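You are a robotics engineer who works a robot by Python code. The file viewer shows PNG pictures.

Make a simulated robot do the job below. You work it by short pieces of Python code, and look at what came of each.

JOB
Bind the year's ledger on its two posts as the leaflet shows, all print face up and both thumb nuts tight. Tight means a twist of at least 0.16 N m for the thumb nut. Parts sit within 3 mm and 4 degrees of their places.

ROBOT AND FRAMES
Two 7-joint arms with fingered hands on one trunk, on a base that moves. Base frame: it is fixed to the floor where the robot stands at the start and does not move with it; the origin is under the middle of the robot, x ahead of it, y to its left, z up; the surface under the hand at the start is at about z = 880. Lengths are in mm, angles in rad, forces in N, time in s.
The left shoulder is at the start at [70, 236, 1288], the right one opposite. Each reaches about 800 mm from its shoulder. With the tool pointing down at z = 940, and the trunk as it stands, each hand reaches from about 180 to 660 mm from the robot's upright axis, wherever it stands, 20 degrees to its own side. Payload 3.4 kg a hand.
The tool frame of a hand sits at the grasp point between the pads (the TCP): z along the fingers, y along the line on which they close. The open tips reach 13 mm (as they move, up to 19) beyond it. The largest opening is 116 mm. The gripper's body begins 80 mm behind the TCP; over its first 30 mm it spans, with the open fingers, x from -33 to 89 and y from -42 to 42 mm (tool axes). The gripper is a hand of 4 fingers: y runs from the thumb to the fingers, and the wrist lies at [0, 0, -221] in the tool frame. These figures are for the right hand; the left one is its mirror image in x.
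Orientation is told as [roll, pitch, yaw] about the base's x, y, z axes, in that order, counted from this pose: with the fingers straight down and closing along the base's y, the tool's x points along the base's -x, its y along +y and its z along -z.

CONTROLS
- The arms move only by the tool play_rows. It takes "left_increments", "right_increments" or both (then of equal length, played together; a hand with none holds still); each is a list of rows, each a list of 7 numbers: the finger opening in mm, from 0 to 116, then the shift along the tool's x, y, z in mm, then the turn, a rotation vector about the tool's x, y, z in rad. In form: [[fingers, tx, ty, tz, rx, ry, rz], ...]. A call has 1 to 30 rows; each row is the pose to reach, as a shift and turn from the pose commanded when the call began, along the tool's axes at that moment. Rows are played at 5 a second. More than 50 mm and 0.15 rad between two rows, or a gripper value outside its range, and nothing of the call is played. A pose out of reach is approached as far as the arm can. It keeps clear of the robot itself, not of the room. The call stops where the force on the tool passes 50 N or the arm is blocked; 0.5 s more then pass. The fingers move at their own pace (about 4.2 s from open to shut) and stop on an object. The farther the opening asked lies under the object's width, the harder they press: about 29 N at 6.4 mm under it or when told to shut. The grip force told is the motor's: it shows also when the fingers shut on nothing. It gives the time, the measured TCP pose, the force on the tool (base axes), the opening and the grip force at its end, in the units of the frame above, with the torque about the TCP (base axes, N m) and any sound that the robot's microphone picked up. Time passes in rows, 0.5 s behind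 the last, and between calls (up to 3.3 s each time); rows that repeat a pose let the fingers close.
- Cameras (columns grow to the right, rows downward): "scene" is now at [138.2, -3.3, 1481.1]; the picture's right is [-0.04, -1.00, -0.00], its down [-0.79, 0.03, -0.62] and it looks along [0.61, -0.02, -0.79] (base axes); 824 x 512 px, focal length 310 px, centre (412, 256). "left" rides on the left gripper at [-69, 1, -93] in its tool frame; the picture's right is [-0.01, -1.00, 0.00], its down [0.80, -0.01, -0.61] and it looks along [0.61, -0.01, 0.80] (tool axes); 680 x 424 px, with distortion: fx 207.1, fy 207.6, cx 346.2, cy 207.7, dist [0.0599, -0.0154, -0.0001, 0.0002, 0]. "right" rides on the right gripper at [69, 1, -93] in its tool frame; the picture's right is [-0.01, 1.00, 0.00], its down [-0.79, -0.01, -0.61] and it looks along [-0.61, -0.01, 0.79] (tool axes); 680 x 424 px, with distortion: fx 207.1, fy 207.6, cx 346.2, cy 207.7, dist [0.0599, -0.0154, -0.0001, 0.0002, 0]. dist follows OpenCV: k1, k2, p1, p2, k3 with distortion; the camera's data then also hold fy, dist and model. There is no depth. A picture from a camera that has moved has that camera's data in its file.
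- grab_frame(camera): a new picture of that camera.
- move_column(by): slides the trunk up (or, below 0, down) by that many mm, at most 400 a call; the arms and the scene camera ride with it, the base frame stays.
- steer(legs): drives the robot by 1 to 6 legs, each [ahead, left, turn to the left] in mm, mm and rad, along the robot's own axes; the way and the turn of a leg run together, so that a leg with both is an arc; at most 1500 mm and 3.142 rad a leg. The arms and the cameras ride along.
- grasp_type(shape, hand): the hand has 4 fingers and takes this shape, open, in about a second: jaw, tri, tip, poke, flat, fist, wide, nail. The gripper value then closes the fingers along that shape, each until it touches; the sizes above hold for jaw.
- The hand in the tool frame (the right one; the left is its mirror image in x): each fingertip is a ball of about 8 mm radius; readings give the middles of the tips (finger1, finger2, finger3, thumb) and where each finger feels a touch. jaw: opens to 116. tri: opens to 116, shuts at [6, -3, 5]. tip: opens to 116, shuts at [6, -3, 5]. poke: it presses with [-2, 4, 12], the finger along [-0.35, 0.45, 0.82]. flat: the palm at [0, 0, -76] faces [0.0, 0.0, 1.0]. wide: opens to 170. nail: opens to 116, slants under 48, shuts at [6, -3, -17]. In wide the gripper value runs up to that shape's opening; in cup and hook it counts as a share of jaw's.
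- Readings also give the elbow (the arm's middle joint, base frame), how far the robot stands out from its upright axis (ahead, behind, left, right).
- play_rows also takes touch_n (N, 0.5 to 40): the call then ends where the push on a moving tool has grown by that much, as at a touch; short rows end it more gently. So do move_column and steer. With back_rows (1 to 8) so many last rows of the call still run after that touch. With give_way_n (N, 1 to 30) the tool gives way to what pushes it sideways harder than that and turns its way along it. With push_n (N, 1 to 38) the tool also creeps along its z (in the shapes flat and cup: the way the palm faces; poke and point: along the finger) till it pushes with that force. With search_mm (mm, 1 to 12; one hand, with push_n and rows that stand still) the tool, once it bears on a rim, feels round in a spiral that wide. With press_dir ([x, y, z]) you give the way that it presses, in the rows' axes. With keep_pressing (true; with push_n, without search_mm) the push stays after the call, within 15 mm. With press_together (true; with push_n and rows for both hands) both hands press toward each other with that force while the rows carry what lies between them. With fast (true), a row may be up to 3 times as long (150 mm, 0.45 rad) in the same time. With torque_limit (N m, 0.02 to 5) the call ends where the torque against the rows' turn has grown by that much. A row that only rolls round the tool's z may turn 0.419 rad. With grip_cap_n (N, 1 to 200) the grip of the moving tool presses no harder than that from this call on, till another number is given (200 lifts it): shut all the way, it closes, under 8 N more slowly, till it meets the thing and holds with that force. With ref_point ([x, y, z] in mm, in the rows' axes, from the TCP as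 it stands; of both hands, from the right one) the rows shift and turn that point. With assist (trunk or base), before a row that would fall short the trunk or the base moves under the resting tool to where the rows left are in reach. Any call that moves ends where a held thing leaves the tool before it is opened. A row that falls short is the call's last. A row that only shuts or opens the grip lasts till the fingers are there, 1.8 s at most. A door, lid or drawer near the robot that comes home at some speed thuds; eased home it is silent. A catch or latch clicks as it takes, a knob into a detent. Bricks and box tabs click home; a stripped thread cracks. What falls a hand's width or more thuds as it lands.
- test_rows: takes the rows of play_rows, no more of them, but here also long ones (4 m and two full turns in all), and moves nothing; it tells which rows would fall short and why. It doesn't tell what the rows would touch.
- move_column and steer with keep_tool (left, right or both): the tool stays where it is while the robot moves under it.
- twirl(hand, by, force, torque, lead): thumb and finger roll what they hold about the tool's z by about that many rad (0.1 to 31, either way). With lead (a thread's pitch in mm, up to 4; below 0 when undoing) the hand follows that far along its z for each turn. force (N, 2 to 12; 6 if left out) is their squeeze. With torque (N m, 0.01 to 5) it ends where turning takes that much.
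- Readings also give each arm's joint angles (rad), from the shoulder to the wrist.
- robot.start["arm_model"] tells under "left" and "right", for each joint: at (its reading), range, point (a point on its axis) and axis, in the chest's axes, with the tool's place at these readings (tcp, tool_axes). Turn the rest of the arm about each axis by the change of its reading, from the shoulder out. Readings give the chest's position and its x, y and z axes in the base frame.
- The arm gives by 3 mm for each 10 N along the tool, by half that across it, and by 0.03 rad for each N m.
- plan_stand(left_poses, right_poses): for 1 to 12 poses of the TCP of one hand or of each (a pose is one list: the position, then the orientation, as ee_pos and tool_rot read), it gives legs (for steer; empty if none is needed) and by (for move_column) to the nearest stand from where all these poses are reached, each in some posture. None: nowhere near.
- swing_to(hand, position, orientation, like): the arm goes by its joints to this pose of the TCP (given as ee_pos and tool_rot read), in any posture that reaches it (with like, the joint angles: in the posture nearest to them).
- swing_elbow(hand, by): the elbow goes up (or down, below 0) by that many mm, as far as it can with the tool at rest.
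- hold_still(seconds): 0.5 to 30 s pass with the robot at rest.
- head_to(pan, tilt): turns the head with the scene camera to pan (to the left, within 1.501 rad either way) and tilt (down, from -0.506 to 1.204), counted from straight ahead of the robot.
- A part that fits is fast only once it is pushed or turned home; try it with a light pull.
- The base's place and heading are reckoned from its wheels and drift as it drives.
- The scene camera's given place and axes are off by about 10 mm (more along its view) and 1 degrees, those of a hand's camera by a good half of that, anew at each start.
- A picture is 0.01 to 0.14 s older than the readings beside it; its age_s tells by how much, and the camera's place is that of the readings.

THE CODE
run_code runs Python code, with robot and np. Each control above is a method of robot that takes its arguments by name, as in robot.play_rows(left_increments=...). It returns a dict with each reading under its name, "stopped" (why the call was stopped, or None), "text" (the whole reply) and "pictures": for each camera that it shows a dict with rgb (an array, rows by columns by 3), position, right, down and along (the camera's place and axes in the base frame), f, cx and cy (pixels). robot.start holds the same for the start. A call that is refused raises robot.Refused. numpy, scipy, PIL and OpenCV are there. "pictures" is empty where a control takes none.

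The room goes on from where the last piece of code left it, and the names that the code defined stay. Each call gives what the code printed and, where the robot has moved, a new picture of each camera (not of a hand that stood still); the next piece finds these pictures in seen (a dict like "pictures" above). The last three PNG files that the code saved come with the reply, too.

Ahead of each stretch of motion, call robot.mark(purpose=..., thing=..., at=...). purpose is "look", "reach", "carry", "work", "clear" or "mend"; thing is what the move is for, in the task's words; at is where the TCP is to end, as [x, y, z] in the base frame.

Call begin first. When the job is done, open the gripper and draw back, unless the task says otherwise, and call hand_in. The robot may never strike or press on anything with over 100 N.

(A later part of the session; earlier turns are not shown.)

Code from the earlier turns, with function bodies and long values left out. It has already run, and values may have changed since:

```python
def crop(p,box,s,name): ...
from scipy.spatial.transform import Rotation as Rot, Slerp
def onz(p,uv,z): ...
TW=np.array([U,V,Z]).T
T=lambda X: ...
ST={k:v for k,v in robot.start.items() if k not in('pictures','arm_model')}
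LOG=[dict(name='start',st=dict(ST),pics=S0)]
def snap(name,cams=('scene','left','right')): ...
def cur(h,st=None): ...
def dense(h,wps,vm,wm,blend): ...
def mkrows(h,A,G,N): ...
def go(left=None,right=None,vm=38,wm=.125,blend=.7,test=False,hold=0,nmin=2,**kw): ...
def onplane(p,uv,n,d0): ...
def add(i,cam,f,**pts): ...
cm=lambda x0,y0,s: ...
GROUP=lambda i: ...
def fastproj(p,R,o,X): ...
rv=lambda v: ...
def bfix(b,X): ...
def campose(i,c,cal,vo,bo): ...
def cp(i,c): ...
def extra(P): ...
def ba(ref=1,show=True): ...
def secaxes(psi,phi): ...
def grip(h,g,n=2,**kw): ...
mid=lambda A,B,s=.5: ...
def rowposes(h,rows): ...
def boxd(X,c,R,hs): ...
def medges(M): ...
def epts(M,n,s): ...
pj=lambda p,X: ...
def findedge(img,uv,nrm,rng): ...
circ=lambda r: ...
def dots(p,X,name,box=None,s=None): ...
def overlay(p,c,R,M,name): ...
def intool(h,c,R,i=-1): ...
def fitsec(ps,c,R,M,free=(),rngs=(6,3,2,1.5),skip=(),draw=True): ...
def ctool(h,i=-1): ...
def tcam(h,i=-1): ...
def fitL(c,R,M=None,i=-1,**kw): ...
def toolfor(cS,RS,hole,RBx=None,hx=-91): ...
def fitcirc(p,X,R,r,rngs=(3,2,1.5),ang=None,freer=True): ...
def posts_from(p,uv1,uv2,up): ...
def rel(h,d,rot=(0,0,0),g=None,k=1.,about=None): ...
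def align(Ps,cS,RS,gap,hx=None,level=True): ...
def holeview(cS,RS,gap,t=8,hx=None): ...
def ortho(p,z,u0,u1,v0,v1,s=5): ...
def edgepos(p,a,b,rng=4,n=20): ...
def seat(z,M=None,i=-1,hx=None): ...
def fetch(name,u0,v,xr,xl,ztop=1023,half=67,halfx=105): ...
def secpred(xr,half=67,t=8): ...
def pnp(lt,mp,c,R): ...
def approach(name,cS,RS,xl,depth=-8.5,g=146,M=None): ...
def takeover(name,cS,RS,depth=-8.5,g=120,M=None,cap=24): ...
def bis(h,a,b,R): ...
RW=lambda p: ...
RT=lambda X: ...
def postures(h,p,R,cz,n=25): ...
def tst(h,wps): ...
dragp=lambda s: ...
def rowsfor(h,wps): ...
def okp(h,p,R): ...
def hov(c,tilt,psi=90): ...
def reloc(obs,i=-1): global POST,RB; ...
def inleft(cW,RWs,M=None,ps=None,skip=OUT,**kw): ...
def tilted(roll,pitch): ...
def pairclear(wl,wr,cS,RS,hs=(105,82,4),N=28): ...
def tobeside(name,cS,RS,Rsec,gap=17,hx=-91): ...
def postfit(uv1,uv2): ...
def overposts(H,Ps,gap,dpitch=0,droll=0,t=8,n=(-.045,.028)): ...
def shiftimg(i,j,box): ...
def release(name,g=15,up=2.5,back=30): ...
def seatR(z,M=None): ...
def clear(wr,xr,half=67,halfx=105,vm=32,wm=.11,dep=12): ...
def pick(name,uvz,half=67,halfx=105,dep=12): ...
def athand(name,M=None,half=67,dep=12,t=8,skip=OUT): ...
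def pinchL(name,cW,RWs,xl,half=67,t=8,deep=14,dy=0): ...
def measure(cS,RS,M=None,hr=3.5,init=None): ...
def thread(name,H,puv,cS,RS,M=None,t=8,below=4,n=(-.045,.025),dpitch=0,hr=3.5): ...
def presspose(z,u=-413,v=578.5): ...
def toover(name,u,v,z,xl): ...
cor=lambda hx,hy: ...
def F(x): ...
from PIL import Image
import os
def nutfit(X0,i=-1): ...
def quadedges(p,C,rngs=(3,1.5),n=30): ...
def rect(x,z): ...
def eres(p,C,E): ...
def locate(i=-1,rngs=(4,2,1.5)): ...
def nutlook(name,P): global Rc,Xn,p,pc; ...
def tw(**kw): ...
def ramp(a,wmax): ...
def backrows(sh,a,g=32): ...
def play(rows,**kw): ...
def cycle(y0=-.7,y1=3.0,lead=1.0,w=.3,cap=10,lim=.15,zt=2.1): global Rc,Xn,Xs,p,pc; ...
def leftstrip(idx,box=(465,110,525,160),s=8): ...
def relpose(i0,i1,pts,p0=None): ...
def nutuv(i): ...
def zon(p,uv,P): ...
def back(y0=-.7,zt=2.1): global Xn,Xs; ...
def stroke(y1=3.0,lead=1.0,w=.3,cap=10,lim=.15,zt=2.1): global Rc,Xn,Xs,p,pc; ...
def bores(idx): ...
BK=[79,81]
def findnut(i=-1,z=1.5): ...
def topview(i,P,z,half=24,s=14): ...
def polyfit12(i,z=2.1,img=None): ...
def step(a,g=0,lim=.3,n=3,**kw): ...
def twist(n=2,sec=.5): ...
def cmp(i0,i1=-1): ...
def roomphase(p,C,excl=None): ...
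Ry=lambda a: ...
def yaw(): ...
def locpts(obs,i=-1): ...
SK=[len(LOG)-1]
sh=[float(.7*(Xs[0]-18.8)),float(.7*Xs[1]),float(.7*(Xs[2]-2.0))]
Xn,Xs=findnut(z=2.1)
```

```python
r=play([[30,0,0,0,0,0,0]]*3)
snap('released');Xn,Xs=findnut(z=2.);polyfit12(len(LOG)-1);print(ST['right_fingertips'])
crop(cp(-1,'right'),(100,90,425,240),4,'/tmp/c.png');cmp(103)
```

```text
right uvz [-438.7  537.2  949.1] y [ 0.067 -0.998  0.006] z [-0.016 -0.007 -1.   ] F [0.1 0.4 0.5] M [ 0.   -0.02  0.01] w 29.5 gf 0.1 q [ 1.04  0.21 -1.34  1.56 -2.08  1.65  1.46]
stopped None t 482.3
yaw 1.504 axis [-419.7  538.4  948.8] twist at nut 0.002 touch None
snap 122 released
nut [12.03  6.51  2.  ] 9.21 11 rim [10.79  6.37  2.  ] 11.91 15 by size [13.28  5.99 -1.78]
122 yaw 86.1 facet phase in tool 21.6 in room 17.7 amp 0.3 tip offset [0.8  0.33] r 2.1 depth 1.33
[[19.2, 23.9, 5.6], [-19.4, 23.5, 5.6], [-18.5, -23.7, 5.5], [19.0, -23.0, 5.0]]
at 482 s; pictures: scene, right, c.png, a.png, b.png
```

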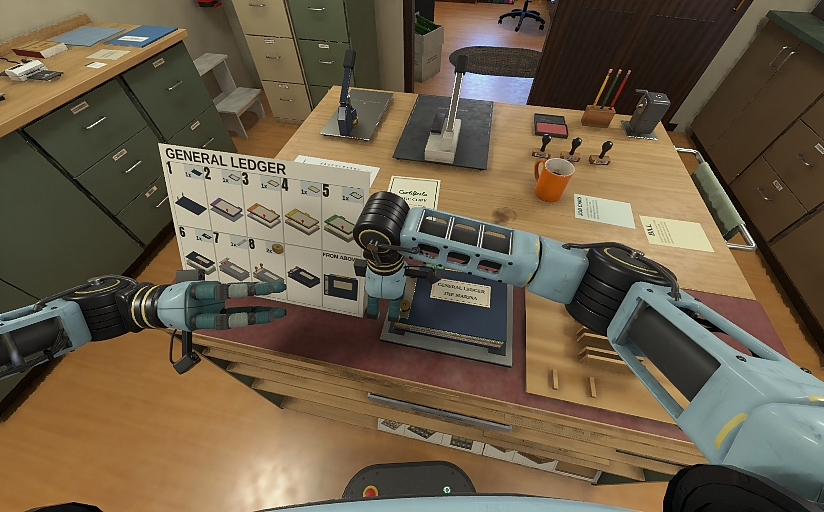

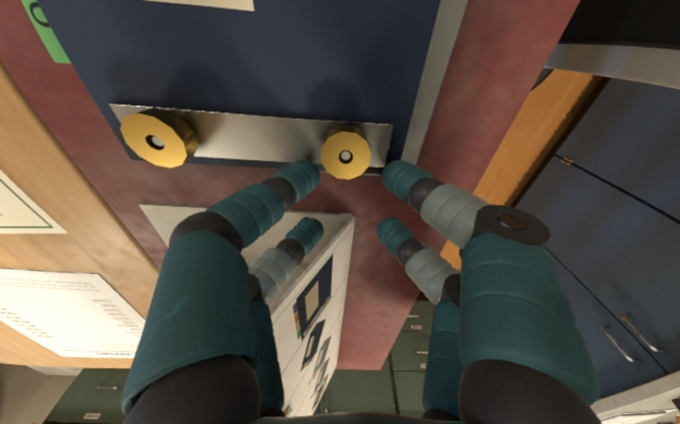

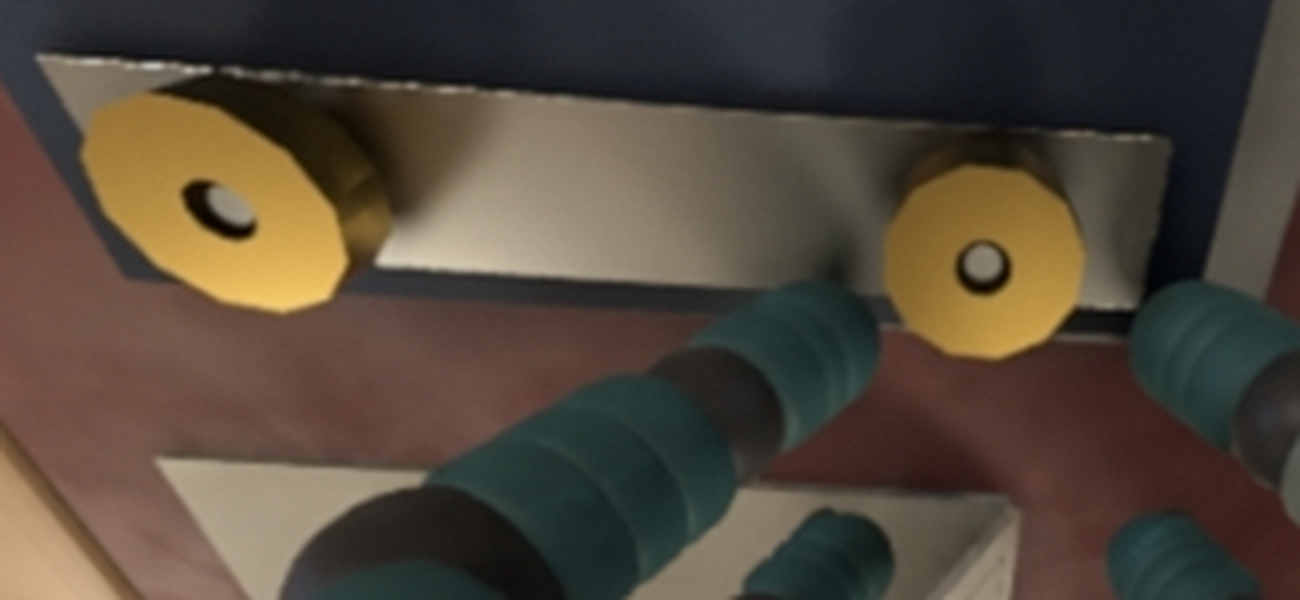

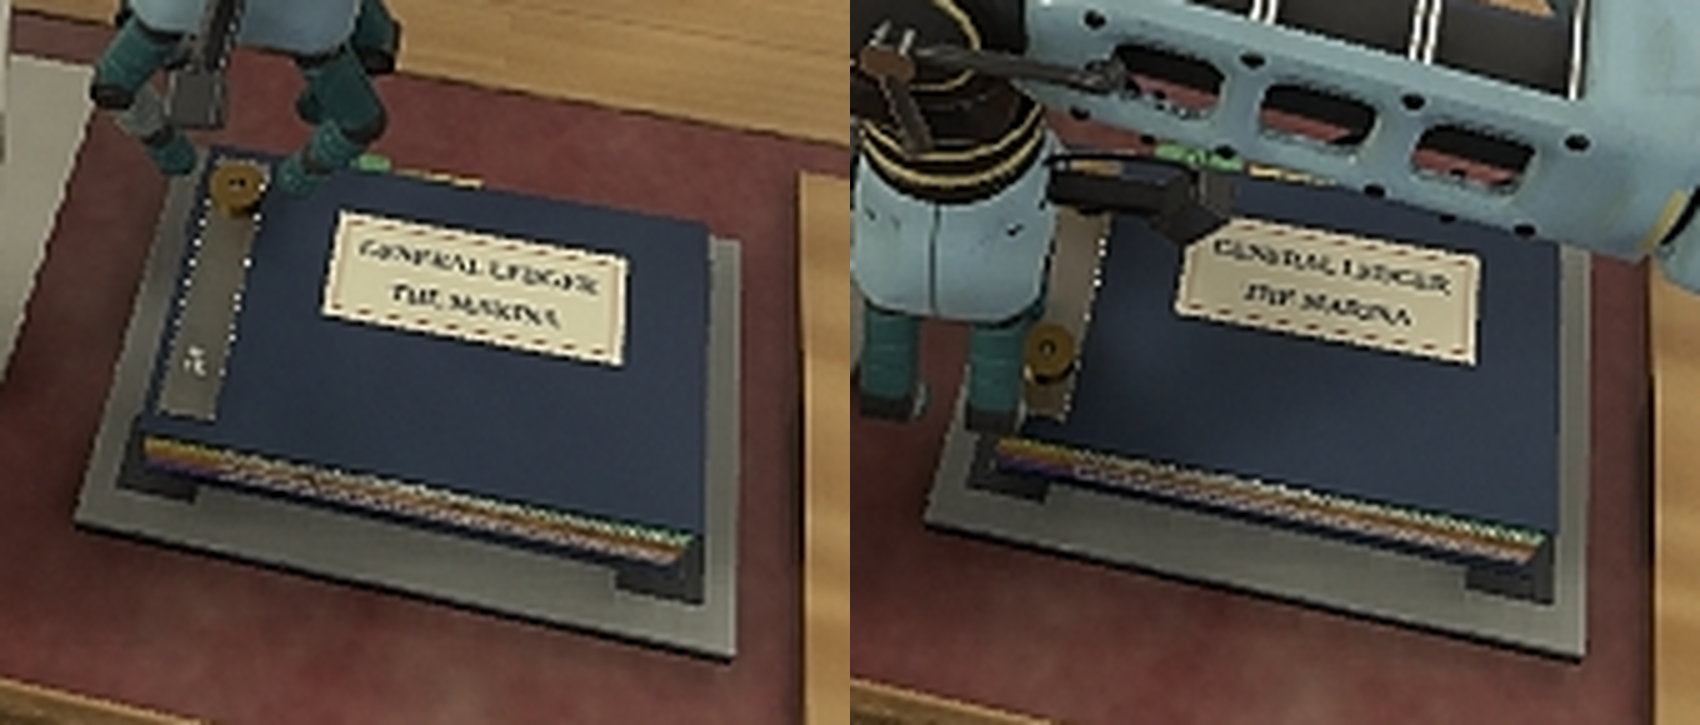

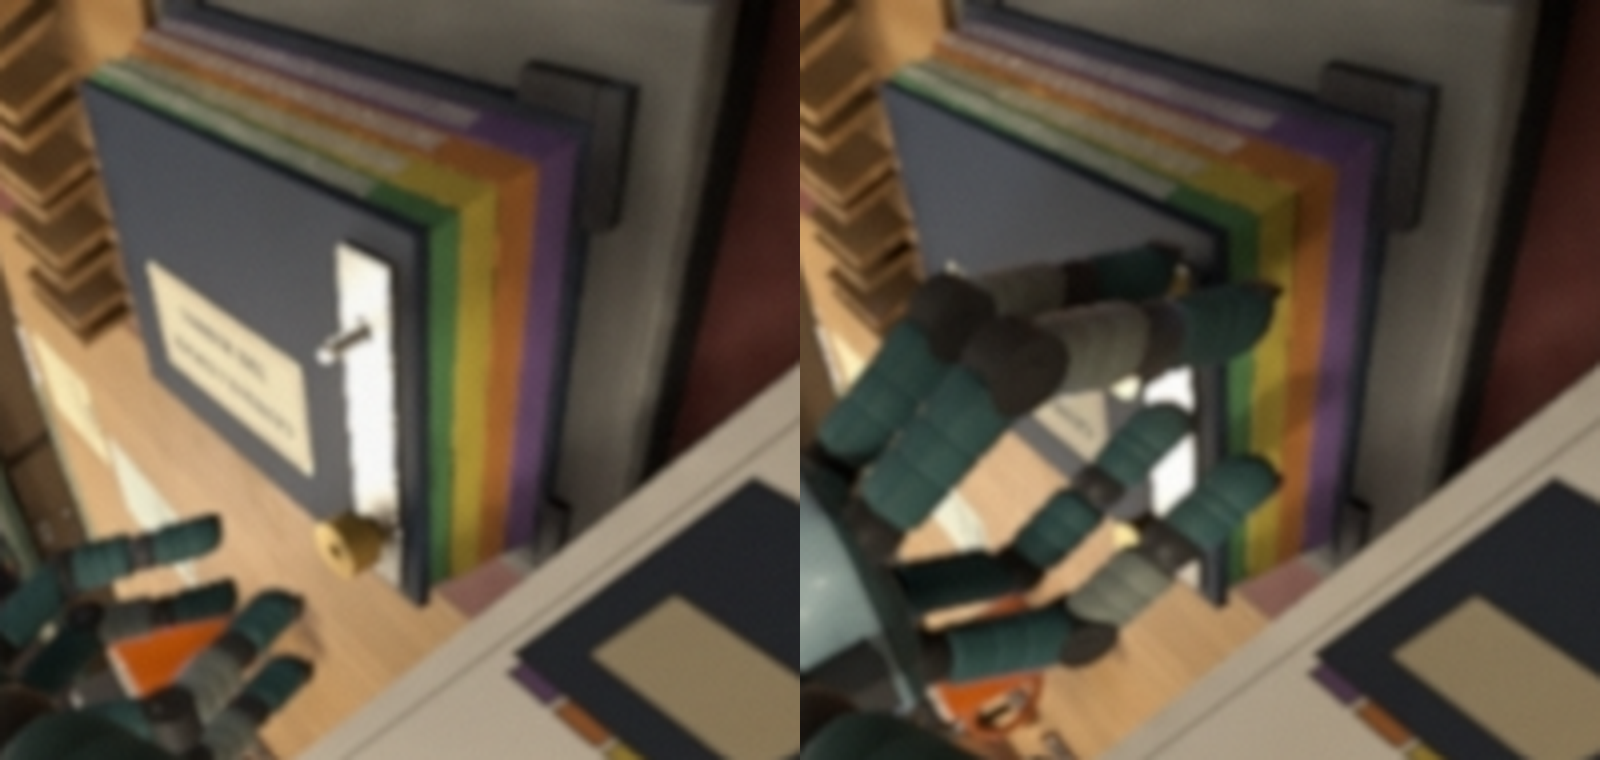

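```python
tc=tcam('right');p=cp(-1,'right');pc,Rc=ctool('right')
X=onplane(tc,(346,157),np.array([0,0,1.]),2.);f=fitcirc(tc,X,np.eye(3),3.2,rngs=(1.5,1.2));g=fitcirc(tc,f[0],np.eye(3),11.4,rngs=(2,1.2,1));Xs=tc['position']+(g[0]-tc['position'])*11.4/g[1];print(f,g,Xs,T(pc+Rc@Xs))
c_=cm(100,90,4)
for i,uvs in((121,[(348.5,161.5),(160,147)]),(122,[c_(983,268),c_(219,210)])):
    q=cp(i,'right');print(i,[roomphase(q,onz(q,uv,946.7)) for uv in uvs])
for uv in [c_(983,268),c_(219,210)]:
    g=fitcirc(p,onz(p,uv,946.7),TW,11.4,rngs=(2,1.2,1));print(T(p['position']+(g[0]-p['position'])*11.4/g[1]),g[2])
print(T(Rc[:,2]),np.degrees(yaw()))
```

```text
(array([30.577, -2.401,  2.   ]), np.float64(3.2737933283778893), 49) (array([30.344, -2.419,  2.   ]), np.float64(11.334822185176511), 45) [30.12  -2.419  2.51 ] [-407.946  541.32   947.058]
121 [(array([-407.8 ,  541.47,  946.7 ]), np.float64(17.5), np.float64(0.16)), (array([-407.83,  622.59,  946.7 ]), np.float64(23.9), np.float64(0.15))]
122 [(array([-408.12,  541.29,  946.7 ]), np.float64(17.0), np.float64(0.14)), (array([-408.15,  622.47,  946.7 ]), np.float64(24.3), np.float64(0.15))]
[-407.807  541.317  947.374] 42
[-407.696  621.596  947.695] 41
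[-0.017 -0.004 -1.   ] 86.1880495948679
at 482 s; pictures: none, as the robot has not moved
```

```python
p_,R_=cur('right');dW=T(R_@np.array([30.2-18.8,-2.4,.4]))
robot.mark(purpose='work',thing='thumb nut',at=[float(x) for x in p_+TW@dW])
go(right=[rel('right',dW,rot=(.005,-.016,-np.radians(3.8)),g=30,k=.4,about=p_+R_@[19,0,0])])
snap('centred',('right',));Xn,Xs=findnut(z=2.);polyfit12(len(LOG)-1);print(ST['right_fingertips'],'right_touch' in ST['text'])
```

```text
right uvz [-418.4  546.   948.2] y [ 0.002 -1.    -0.004] z [ 0.016  0.004 -1.   ] F [-0.6 -1.1  0.2] M [-0.    0.01  0.  ] w 29.2 gf 0.0 q [ 1.04  0.26 -1.34  1.6  -2.09  1.67  1.52]
stopped None t 483.5
snap 123 centred
nut [10.49  2.83  2.  ] 1.97 49 rim [9.6  3.04 2.  ] 11.62 45 by size [10.74  2.93  0.3 ]
123 yaw 90.1 facet phase in tool 17.0 in room 17.2 amp 0.12 tip offset [-0.  0.] r 1.98 depth -0.0
[[19.2, 23.9, 5.6], [-19.0, 23.1, 5.3], [-19.0, -21.9, 4.7], [19.0, -23.0, 5.0]] False
at 483 s; pictures: scene, right
```

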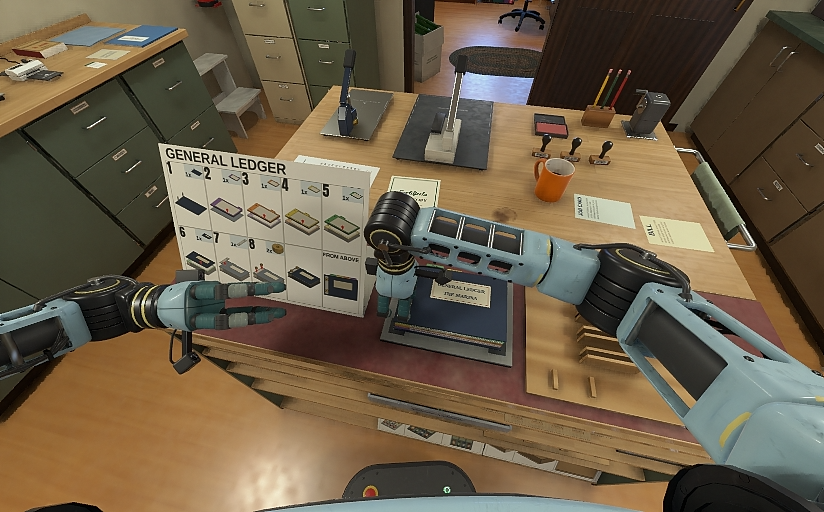

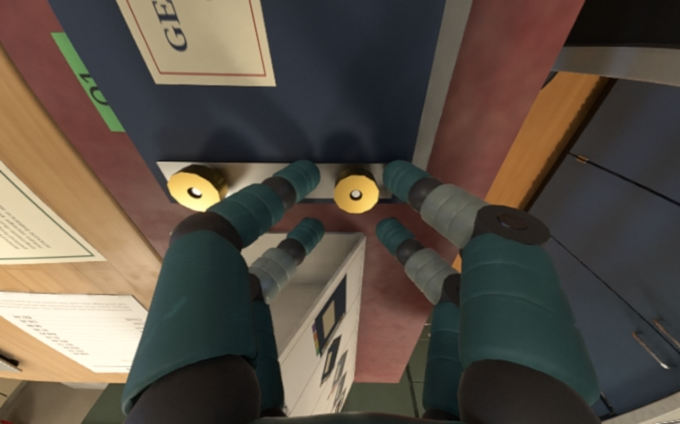

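```python
p_,R_=cur('right');dW=T(R_@np.array([10.3-18.8,2.9,-.8]))
go(right=[rel('right',dW,rot=(-.004,.016,0),g=30,k=.4,about=p_+R_@[19,0,0])])
snap('centred',('right',));Xn,Xs=findnut(z=2.);polyfit12(len(LOG)-1);print(ST['right_fingertips'],'right_touch' in ST['text'])
tc=tcam('right');dots(tc,np.concatenate([Xs+circ(11.4),[[19,23,5],[19,-23,5]]]),'/tmp/a.png',box=(280,130,425,225),s=7)
```

```text
right uvz [-426.2  541.8  949.7] y [-0.001 -1.    -0.004] z [ 0.005  0.004 -1.   ] F [ 0.1 -0.2 -0.4] M [-0.02  0.01  0.01] w 29.1 gf 0.0 q [ 1.04  0.24 -1.34  1.58 -2.09  1.66  1.52]
stopped None t 484.5
snap 124 centred
nut [17.66  0.45  2.  ] 2.93 31 rim [17.85  0.22  2.  ] 11.44 40 by size [18.02  0.21  1.72]
124 yaw 90.0 facet phase in tool 16.7 in room 16.7 amp 0.15 tip offset [ 0.97 -0.31] r 1.96 depth 1.8
[[19.2, 23.9, 5.6], [-19.0, 23.1, 5.3], [-19.0, -21.9, 4.7], [19.0, -23.0, 5.0]] False
at 485 s; pictures: scene, right, a.png
```

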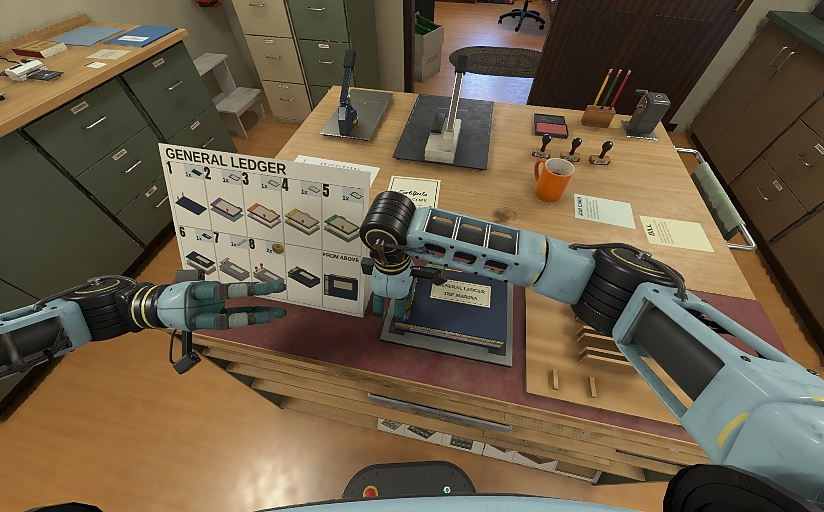

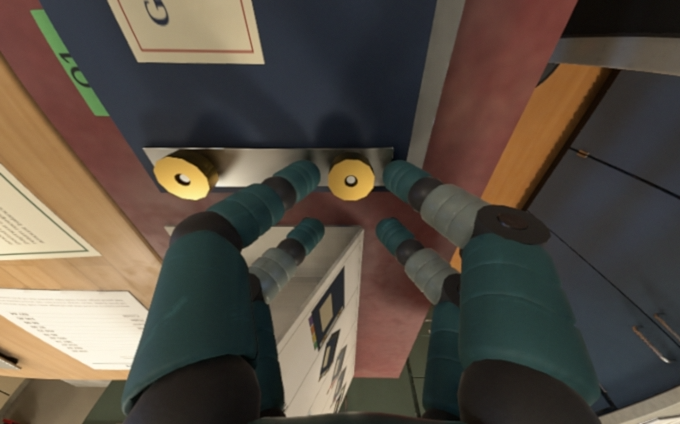

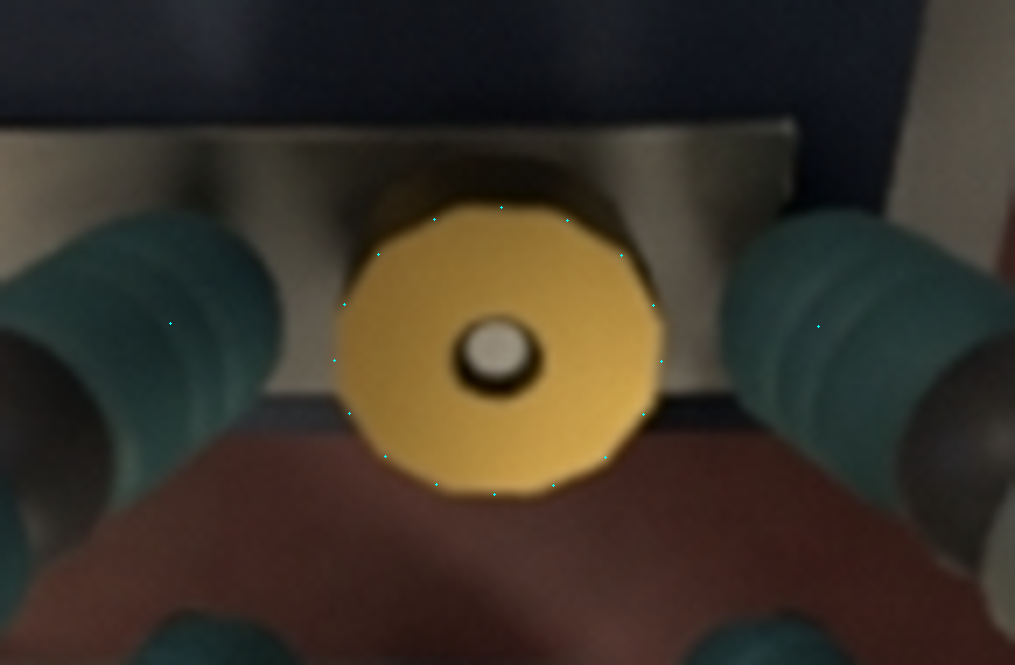

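```python
def final(sh,lim=.22,cap=28,angs=(.08,.2,.33,.45),g=11,nc=4):
    global Xn,Xs
    sh=[float(s) for s in sh]
    r=play([[g,*sh,0,0,0]]*nc+[[g,*sh,0,0,a] for a in angs],grip_cap_n=cap,torque_limit=lim);print(r['right_fingertips'])
    LOG.append(dict(name='twist',st=dict(ST),pics=r['pictures']));i=len(LOG)-1
    r2=play([[30,0,0,0,0,0,0]]*2)
    if 'right' in LOG[i]['pics']: findnut(i,z=2.);polyfit12(i)
    snap('after twist');Xn,Xs=findnut(z=2.);polyfit12(len(LOG)-1)
    ims=[np.array(Image.fromarray(LOG[k]['pics']['right']['rgb']).crop((280,130,425,225)).resize((725,475),Image.LANCZOS)) for k in (i,-1) if 'right' in LOG[k]['pics']];Image.fromarray(np.hstack(ims)).save('/tmp/a.png')
    return r
r=final([-.6,.1,0])
```

```text
right uvz [-425.4  549.2  948.5] y [-0.407 -0.913  0.002] z [-0.003 -0.001 -1.   ] F [1.4 1.4 0.3] M [0.03 0.04 0.19] w 16.4 gf 24.8 q [ 1.    0.23 -1.28  1.57 -2.13  1.69  1.9 ]
stopped stopped in row 8 (right hand): the torque grew by the amount asked; the commanded pose is now the measured one t 487.9
yaw 1.99 axis [-408.1  541.4  948.5] twist at nut 0.155 touch [[17.5, 11.5, 3.8], None, None, [18.3, -11.0, 3.6]]
[[19.2, 15.8, 3.3], [-19.1, 4.7, -0.2], [-18.9, -5.8, 0.2], [17.3, -15.8, 3.8]]
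right uvz [-425.6  549.2  948.3] y [-0.414 -0.91  -0.001] z [-0.001  0.002 -1.   ] F [0.5 0.4 0.3] M [-0.01  0.01  0.01] w 31.2 gf 0.0 q [ 1.    0.23 -1.28  1.57 -2.13  1.69  1.9 ]
stopped None t 489.1
yaw 1.997 axis [-408.3  541.4  948.3] twist at nut -0.002 touch None
snap 126 after twist
nut [18.18  0.36  2.  ] 3.35 49 rim [17.96  0.39  2.  ] 11.53 46 by size [18.54  0.35  1.01]
126 yaw 114.3 facet phase in tool 5.7 in room 0.0 amp 0.14 tip offset [ 0.53 -0.05] r 1.93 depth 1.0
at 489 s; pictures: scene, right, a.png
```

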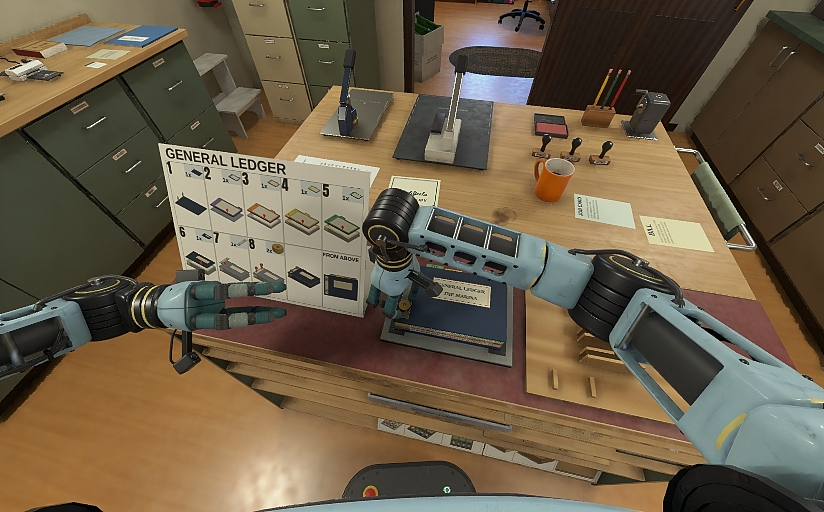

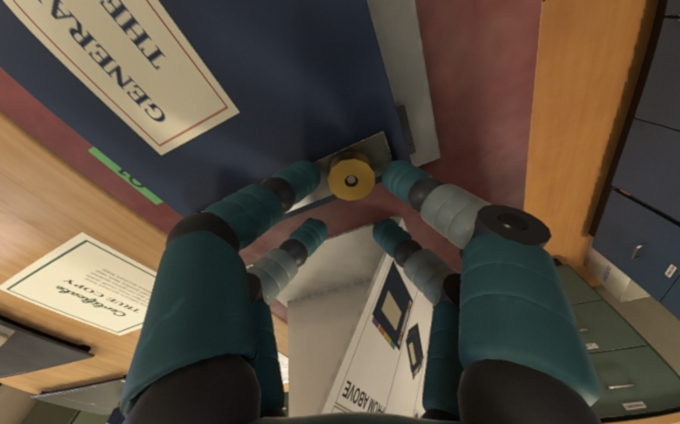

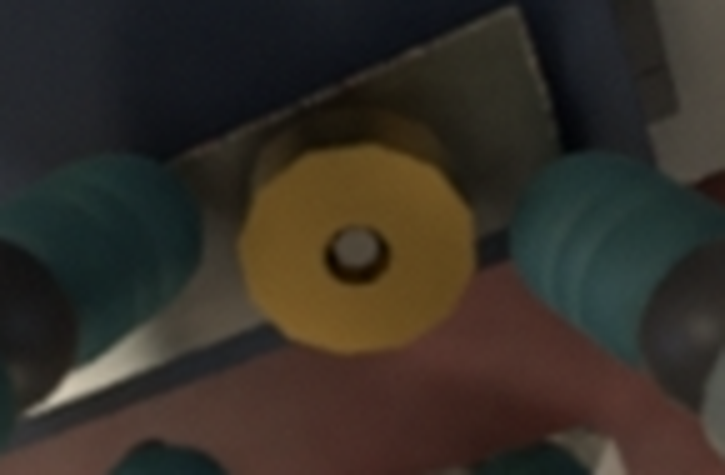

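```python
a=-np.radians(12)
play([[30,0,0,-.4,0,0,float(a/2)],[30,0,0,-.5,0,0,float(a)]])
snap('centred',('right',));Xn,Xs=findnut(z=2.);polyfit12(len(LOG)-1)
assert abs(Xs[0]-18.7)<1.8 and abs(Xs[1])<2
r=final([.7*(Xs[0]-18.6),.7*Xs[1],0],lim=.28,nc=5,angs=(.08,.2,.33,.45,.55))
```

```text
right uvz [-425.3  546.4  947.9] y [-0.217 -0.976  0.001] z [ 0.003 -0.002 -1.   ] F [ 0.6 -0.3  0.8] M [ 0.03 -0.02  0.  ] w 29.0 gf 0.1 q [ 1.02  0.23 -1.31  1.57 -2.1   1.68  1.72]
stopped None t 490.0
yaw 1.789 axis [-406.8  542.3  948. ] twist at nut 0.002 touch [None, None, None, [18.9, -23.7, 13.9]]
snap 127 centred
nut [17.47  0.28  2.  ] 3.04 32 rim [17.69  0.32  2.  ] 11.48 46 by size [18.03  0.3   1.4 ]
127 yaw 102.5 facet phase in tool 17.5 in room 30.0 amp 0.13 tip offset [ 1.04 -0.01] r 1.98 depth 1.91
right uvz [-421.8  555.1  948.2] y [-0.683 -0.731  0.004] z [-0.004 -0.002 -1.   ] F [ 2.5 -1.3  0.4] M [0.03 0.06 0.28] w 15.7 gf 21.4 q [ 0.97  0.22 -1.24  1.56 -2.16  1.71  2.2 ]
stopped None t 493.4
yaw 2.322 axis [-407.9  542.2  948.2] twist at nut 0.266 touch [[18.2, 12.4, 4.2], None, None, [18.7, -10.8, 3.4]]
[[18.7, 15.4, 3.5], [-19.2, 5.9, 0.5], [-19.0, -4.7, 0.5], [18.4, -16.7, 4.0]]
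right uvz [-422.2  555.6  948. ] y [-0.689 -0.725  0.004] z [-0.003 -0.003 -1.   ] F [0.  1.1 0.4] M [-0.04  0.04  0.01] w 30.5 gf 0.1 q [ 0.97  0.22 -1.24  1.56 -2.16  1.71  2.2 ]
stopped None t 494.5
yaw 2.331 axis [-408.5  542.5  948. ] twist at nut -0.006 touch None
snap 129 after twist
nut [19.16  0.39  2.  ] 3.34 49 rim [18.92  0.43  2.  ] 11.45 44 by size [19.15  0.41  1.6 ]
129 yaw 133.5 facet phase in tool 4.1 in room 17.6 amp 0.12 tip offset [ 0.52 -0.01] r 1.91 depth 0.99
at 495 s; pictures: scene, right, a.png
```

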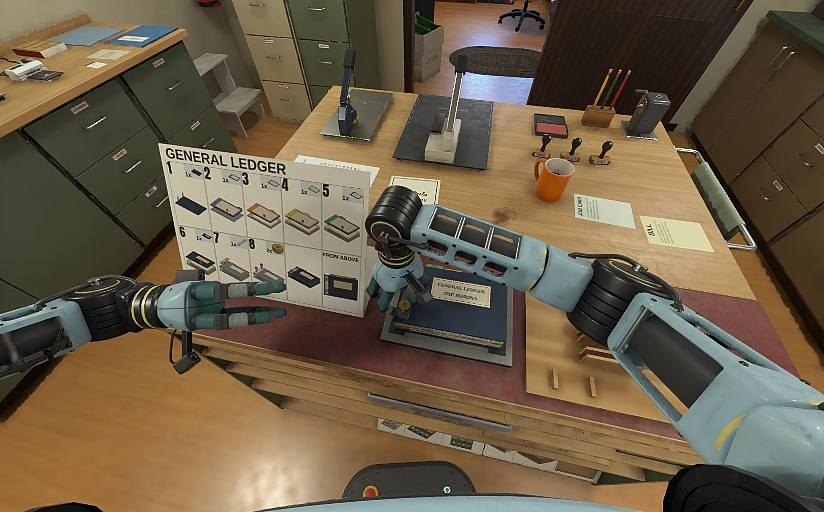

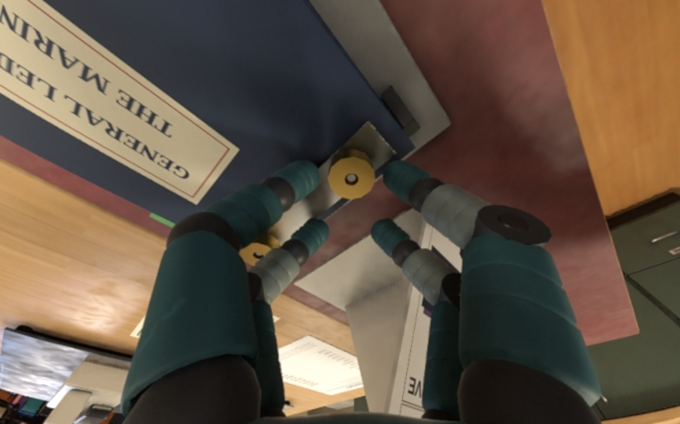

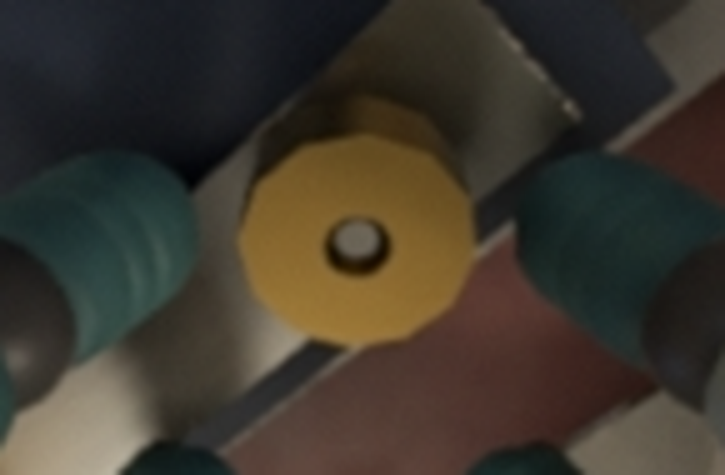

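```python
p_,R_=cur('right');ax=p_+R_@[19,0,0];rz=yaw()-np.radians(97)
d0=T(R_@np.array([Xs[0]-18.7,Xs[1],0]))
wp=[rel('right',d0+[0,2,22],rot=(0,0,rz*.1),g=31,k=.5,about=ax),rel('right',d0+[0,40,30],rot=(0,0,rz*.5),g=31,k=.7,about=ax),rel('right',d0+[0,79,22],rot=(.002,-.002,rz*.95),g=31,k=.7,about=ax),rel('right',d0+[0,80,.9],rot=(.002,-.002,rz),g=31,k=.3,about=ax)]
robot.mark(purpose='reach',thing='thumb nut',at=[float(x) for x in wp[-1][0]])
A,G=dense('right',wp,38,.125,.3);print([T(a[:3]+Rot.from_quat(a[3:]).as_matrix()@[19,0,0]).round() for a in A[::10]])
go(right=wp,blend=.3)
snap('at far nut');Xn,Xs=findnut(z=2.);polyfit12(len(LOG)-1);print(ST['right_fingertips'],'right_touch' in ST['text'])
tc=tcam('right');dots(tc,np.concatenate([Xs+circ(11.4),[[19,23,5],[19,-23,5]]]),'/tmp/a.png',box=(280,130,425,225),s=7)
```

```text
[array([-408.,  542.,  948.]), array([-408.,  543.,  957.]), array([-408.,  544.,  966.]), array([-408.,  548.,  970.]), array([-408.,  554.,  972.]), array([-408.,  561.,  974.]), array([-408.,  567.,  975.]), array([-408.,  573.,  976.]), array([-408.,  580.,  977.]), array([-408.,  586.,  977.]), array([-408.,  592.,  976.]), array([-408.,  598.,  975.]), array([-408.,  604.,  974.]), array([-408.,  610.,  972.]), array([-408.,  615.,  971.]), array([-408.,  620.,  969.]), array([-408.,  621.,  964.]), array([-408.,  621.,  958.]), array([-408.,  622.,  953.])]
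right uvz [-426.2  623.8  948.9] y [-0.132 -0.991  0.001] z [ 0.001 -0.001 -1.   ] F [-0.1  0.3  0. ] M [ 0.   -0.02  0.  ] w 31.7 gf 0.0 q [ 1.11  0.17 -1.29  1.25 -2.06  1.6   1.4 ]
stopped None t 497.3
snap 130 at far nut
nut [18.43 -1.15  2.  ] 2.92 32 rim [18.67 -1.16  2.  ] 11.32 46 by size [18.3  -1.15  2.66]
130 yaw 97.5 facet phase in tool 16.6 in room 24.1 amp 0.14 tip offset [ 1.03 -0.04] r 1.92 depth 1.94
[[19.1, 24.5, 5.0], [-19.3, 23.6, 4.2], [-19.1, -24.2, 4.3], [18.6, -23.8, 4.7]] False
at 497 s; pictures: scene, right, a.png
```

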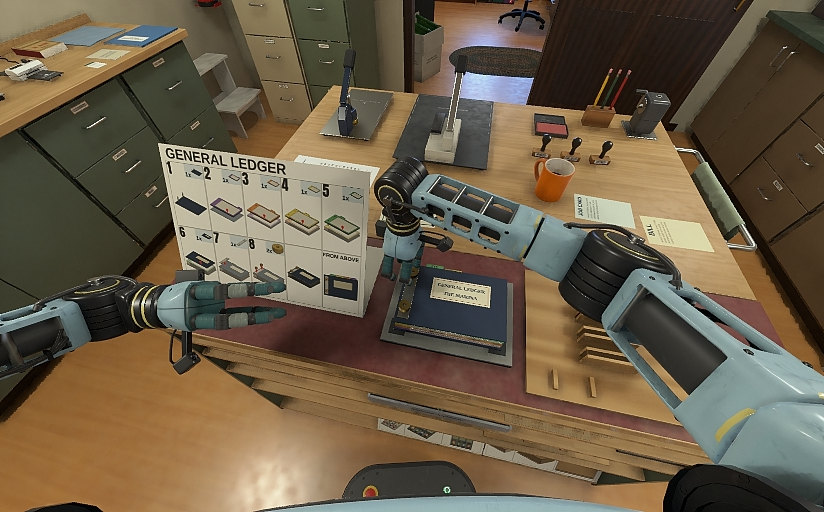

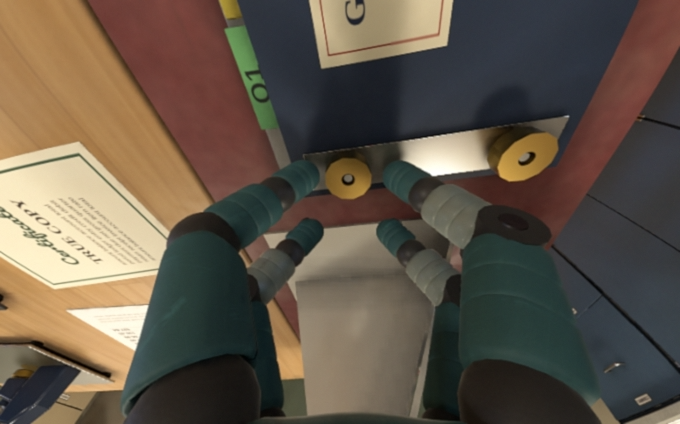

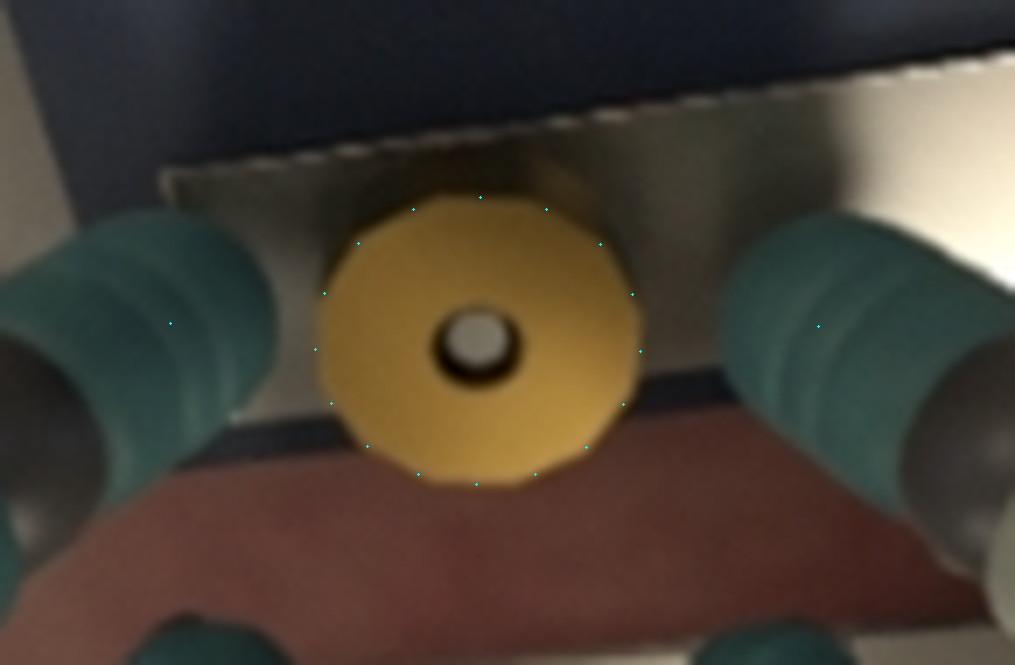

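```python
robot.mark(purpose='work',thing='thumb nut',at=[float(x) for x in cur('right')[0]])
r=final([-.15,-.8,.6],lim=.30,nc=5,angs=(.08,.2,.32,.42))
print([l for l in r['text'].split('\n') if not l.startswith(('left','chest','head','stands','robot x','trunk','right','time'))])
```

```text
right uvz [-423.9  631.8  949.7] y [-0.515 -0.857 -0.002] z [-0.002  0.003 -1.   ] F [1.  1.2 0.4] M [0.01 0.03 0.15] w 15.6 gf 21.1 q [ 1.09  0.16 -1.24  1.23 -2.1   1.62  1.78]
stopped None t 499.9
yaw 2.111 axis [-407.7  622.   949.6] twist at nut 0.12 touch [[18.0, 11.6, 3.6], None, None, [18.2, -10.3, 3.9]]
[[18.4, 15.9, 3.7], [-19.2, 5.6, 0.9], [-19.8, -4.8, 0.2], [17.7, -14.4, 4.6]]
right uvz [-424.2  630.7  950.3] y [-0.52  -0.854 -0.005] z [ 0.001  0.005 -1.   ] F [-0.8  0.6 -0.7] M [-0.04  0.01  0.  ] w 30.4 gf 0.0 q [ 1.09  0.16 -1.24  1.23 -2.1   1.62  1.78]
stopped None t 502.0
yaw 2.117 axis [-407.9  620.9  950.3] twist at nut -0.002 touch None
snap 132 after twist
nut [19.01  0.13  2.  ] 3.26 44 rim [18.79  0.14  2.  ] 11.31 44 by size [18.4   0.16  2.68]
132 yaw 121.3 facet phase in tool 7.8 in room 9.1 amp 0.14 tip offset [ 0.49 -0.01] r 1.85 depth 0.93
[]
at 502 s; pictures: scene, right, a.png
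```

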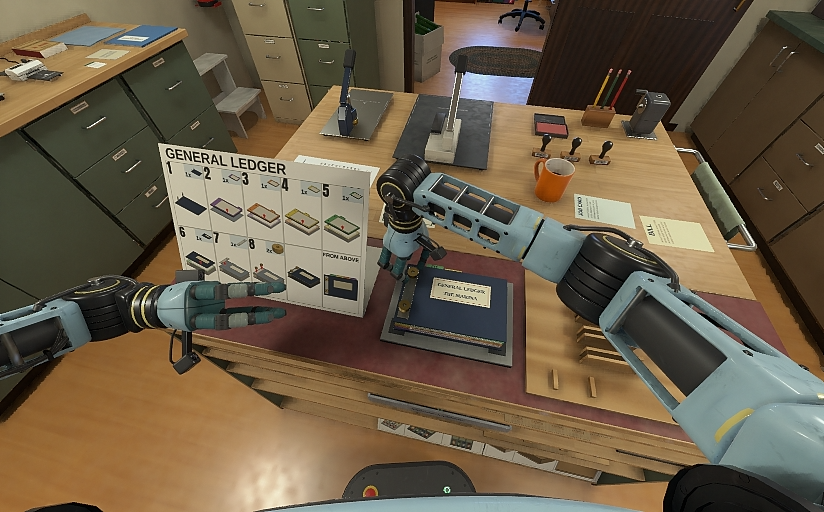

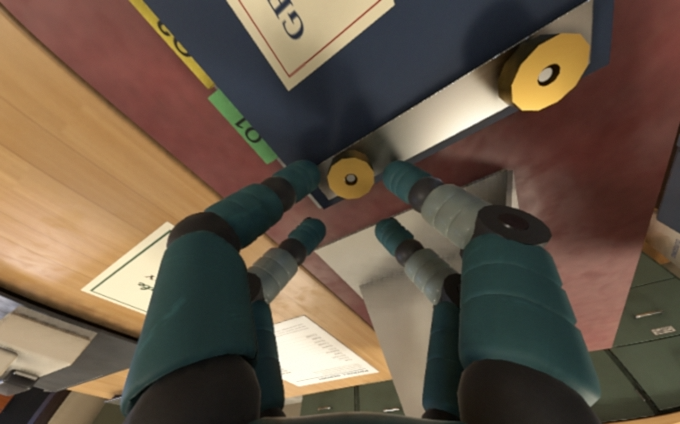

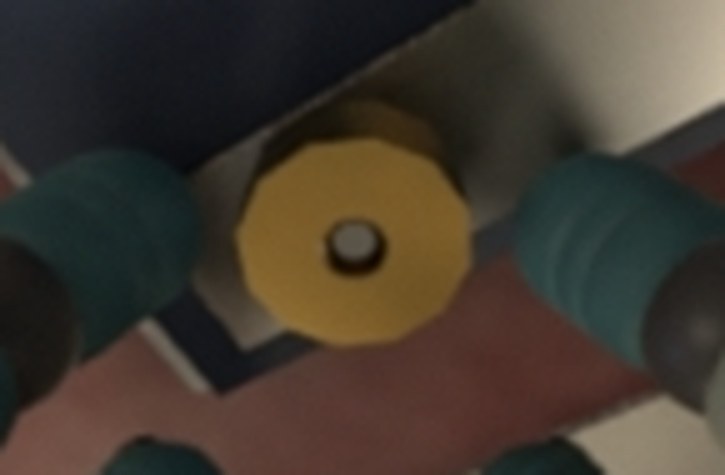

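```python
def again(phase,lim=.28,angs=(.08,.2,.33,.45,.55),zt=2.0):
    global Xn,Xs
    a=-np.radians((17.5-phase)%30);dz=float(np.clip(Xs[2]-zt,-1,1)*.7)
    play([[30,0,0,dz,0,0,float(a/2)],[30,0,0,dz,0,0,float(a)]],fast=bool(abs(a)>.29))
    snap('centred',('right',));Xn,Xs=findnut(z=2.);polyfit12(len(LOG)-1)
    assert abs(Xs[0]-18.7)<1.8 and abs(Xs[1])<2
    return final([.7*(Xs[0]-18.6),.7*Xs[1],.5*(Xs[2]-zt)],lim=lim,nc=5,angs=angs)
r=again(7.8,angs=(.08,.2,.33,.45,.57,.67))
```

```text
right uvz [-425.9  627.6  949.2] y [-0.368 -0.93  -0.002] z [-0.002  0.003 -1.   ] F [ 0.6 -0.7  0.7] M [ 0.02  0.03 -0.01] w 30.4 gf 0.0 q [ 1.1   0.17 -1.26  1.24 -2.08  1.61  1.62]
stopped None t 502.9
yaw 1.947 axis [-408.2  620.6  949.1] twist at nut -0.002 touch None
snap 133 centred
nut [18.91 -0.27  2.  ] 3.27 45 rim [18.73 -0.3   2.  ] 11.37 46 by size [18.61 -0.29  2.2 ]
133 yaw 111.5 facet phase in tool 17.0 in room 8.5 amp 0.15 tip offset [ 0.55 -0.  ] r 1.93 depth 1.05
right uvz [-415.8  639.7  948.4] y [-0.86  -0.51   0.003] z [-0.003 -0.002 -1.   ] F [ 1.2 -1.5  0.3] M [-0.03  0.01  0.26] w 16.2 gf 23.3 q [ 1.06  0.17 -1.19  1.22 -2.14  1.64  2.23]
stopped None t 507.2
yaw 2.606 axis [-406.2  623.3  948.4] twist at nut 0.255 touch [[17.9, 12.6, 4.9], None, None, [18.8, -10.0, 3.6]]
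[[19.4, 17.5, 4.1], [-19.4, 5.4, -0.1], [-18.6, -5.1, 0.1], [17.8, -14.8, 3.9]]
right uvz [-416.5  638.4  949.8] y [-0.866 -0.5    0.   ] z [ 0.  0. -1.] F [0.4 0.4 0.3] M [-0.02  0.03  0.  ] w 31.0 gf 0.1 q [ 1.06  0.16 -1.19  1.22 -2.14  1.64  2.24]
stopped None t 508.4
yaw 2.618 axis [-407.   621.9  949.8] twist at nut -0.011 touch None
snap 135 after twist
nut [18.84  1.23  2.  ] 2.92 30 rim [19.22  1.18  2.  ] 11.32 38 by size [18.86  1.21  2.64]
135 yaw 150.0 facet phase in tool 7.0 in room 7.1 amp 0.14 tip offset [ 1.05 -0.17] r 1.93 depth 1.99
at 508 s; pictures: scene, right, a.png
```

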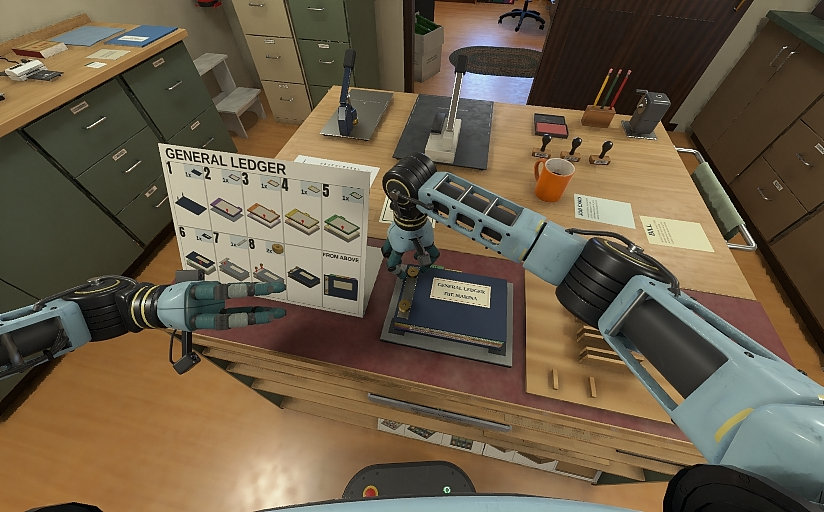

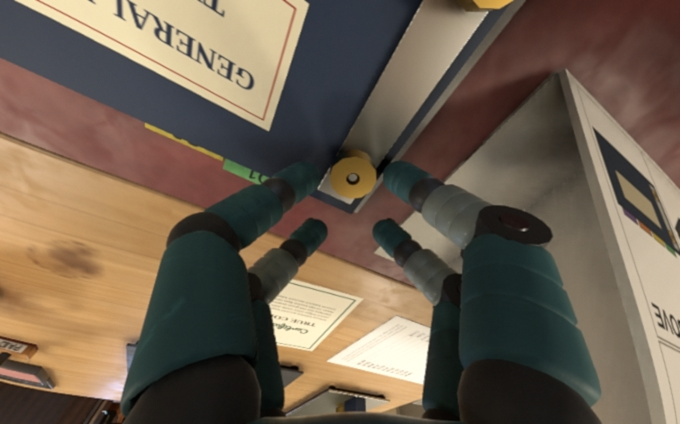

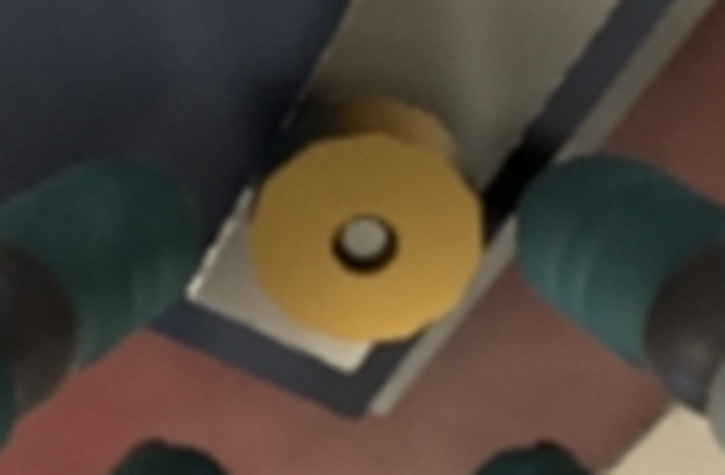

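```python
def hop(dv,ydeg):
    global Xn,Xs
    p_,R_=cur('right');ax=p_+R_@[19,0,0];rz=yaw()-np.radians(ydeg)
    d0=T(R_@np.array([Xs[0]-18.7,Xs[1],0]))*.7
    wp=[rel('right',d0+[0,dv*.02,22],rot=(0,0,rz*.12),g=31,k=.6,about=ax),rel('right',d0+[0,dv*.5,30],rot=(0,0,rz*.5),g=31,about=ax),rel('right',d0+[0,dv*.99,22],rot=(0,0,rz*.92),g=31,about=ax),rel('right',d0+[0,dv,0],rot=(0,0,rz),g=31,k=.3,about=ax)]
    robot.mark(purpose='reach',thing='thumb nut',at=[float(x) for x in wp[-1][0]])
    go(right=wp,blend=.3)
    snap('at nut');Xn,Xs=findnut(z=2.);polyfit12(len(LOG)-1);print(ST['right_fingertips'],'right_touch' in ST['text'])
hop(-80,90.3)
assert abs(Xs[0]-18.7)<1.6 and abs(Xs[1])<2 and abs(Xs[2]-2)<1.6
robot.mark(purpose='work',thing='thumb nut',at=[float(x) for x in cur('right')[0]])
r=final([.7*(Xs[0]-18.6),.7*Xs[1],.6*(Xs[2]-2)],lim=.32,nc=5,angs=(.08,.2,.33,.45,.55))
```

```text
right uvz [-427.2  540.7  948.7] y [-0.004 -1.    -0.004] z [ 0.001  0.004 -1.   ] F [-0.2  0.5 -0.5] M [-0.02 -0.01  0.02] w 31.3 gf 0.1 q [ 1.04  0.24 -1.34  1.58 -2.09  1.66  1.53]
stopped None t 511.6
snap 136 at nut
nut [19.12  0.02  2.  ] 3.28 45 rim [18.82  0.1   2.  ] 11.39 43 by size [18.77  0.1   2.08]
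136 yaw 90.1 facet phase in tool 16.3 in room 16.4 amp 0.14 tip offset [ 0.4  -0.01] r 1.93 depth 0.75
[[19.4, 22.4, 5.3], [-18.5, 23.4, 4.6], [-19.0, -22.3, 5.1], [17.8, -23.2, 4.4]] False
right uvz [-424.5  552.5  948.2] y [-0.52  -0.854  0.001] z [ 0.001 -0.002 -1.   ] F [1.7 1.1 0.1] M [-0.01  0.02  0.32] w 16.7 gf 26.1 q [ 1.    0.22 -1.27  1.56 -2.14  1.7   2.01]
stopped None t 515.1
yaw 2.117 axis [-408.3  542.6  948.2] twist at nut 0.286 touch [[17.7, 12.2, 3.2], None, None, [17.8, -10.3, 4.4]]
[[19.0, 16.2, 4.4], [-18.8, 3.3, 0.4], [-19.4, -6.0, -0.5], [18.4, -15.6, 4.2]]
right uvz [-424.7  552.3  948.8] y [-0.526 -0.85  -0.002] z [ 0.003  0.001 -1.   ] F [ 0.1 -0.2 -0.5] M [ 0.    0.   -0.02] w 31.1 gf 0.1 q [ 1.    0.22 -1.27  1.56 -2.14  1.7   2.02]
stopped None t 516.3
yaw 2.125 axis [-408.5  542.3  948.8] twist at nut -0.019 touch None
snap 138 after twist
nut [18.49 -0.24  2.  ] 3.29 49 rim [18.26 -0.25  2.  ] 11.47 48 by size [18.59 -0.27  1.43]
138 yaw 121.9 facet phase in tool 3.5 in room 5.4 amp 0.13 tip offset [ 0.41 -0.01] r 1.92 depth 0.77
at 516 s; pictures: scene, right, a.png
```

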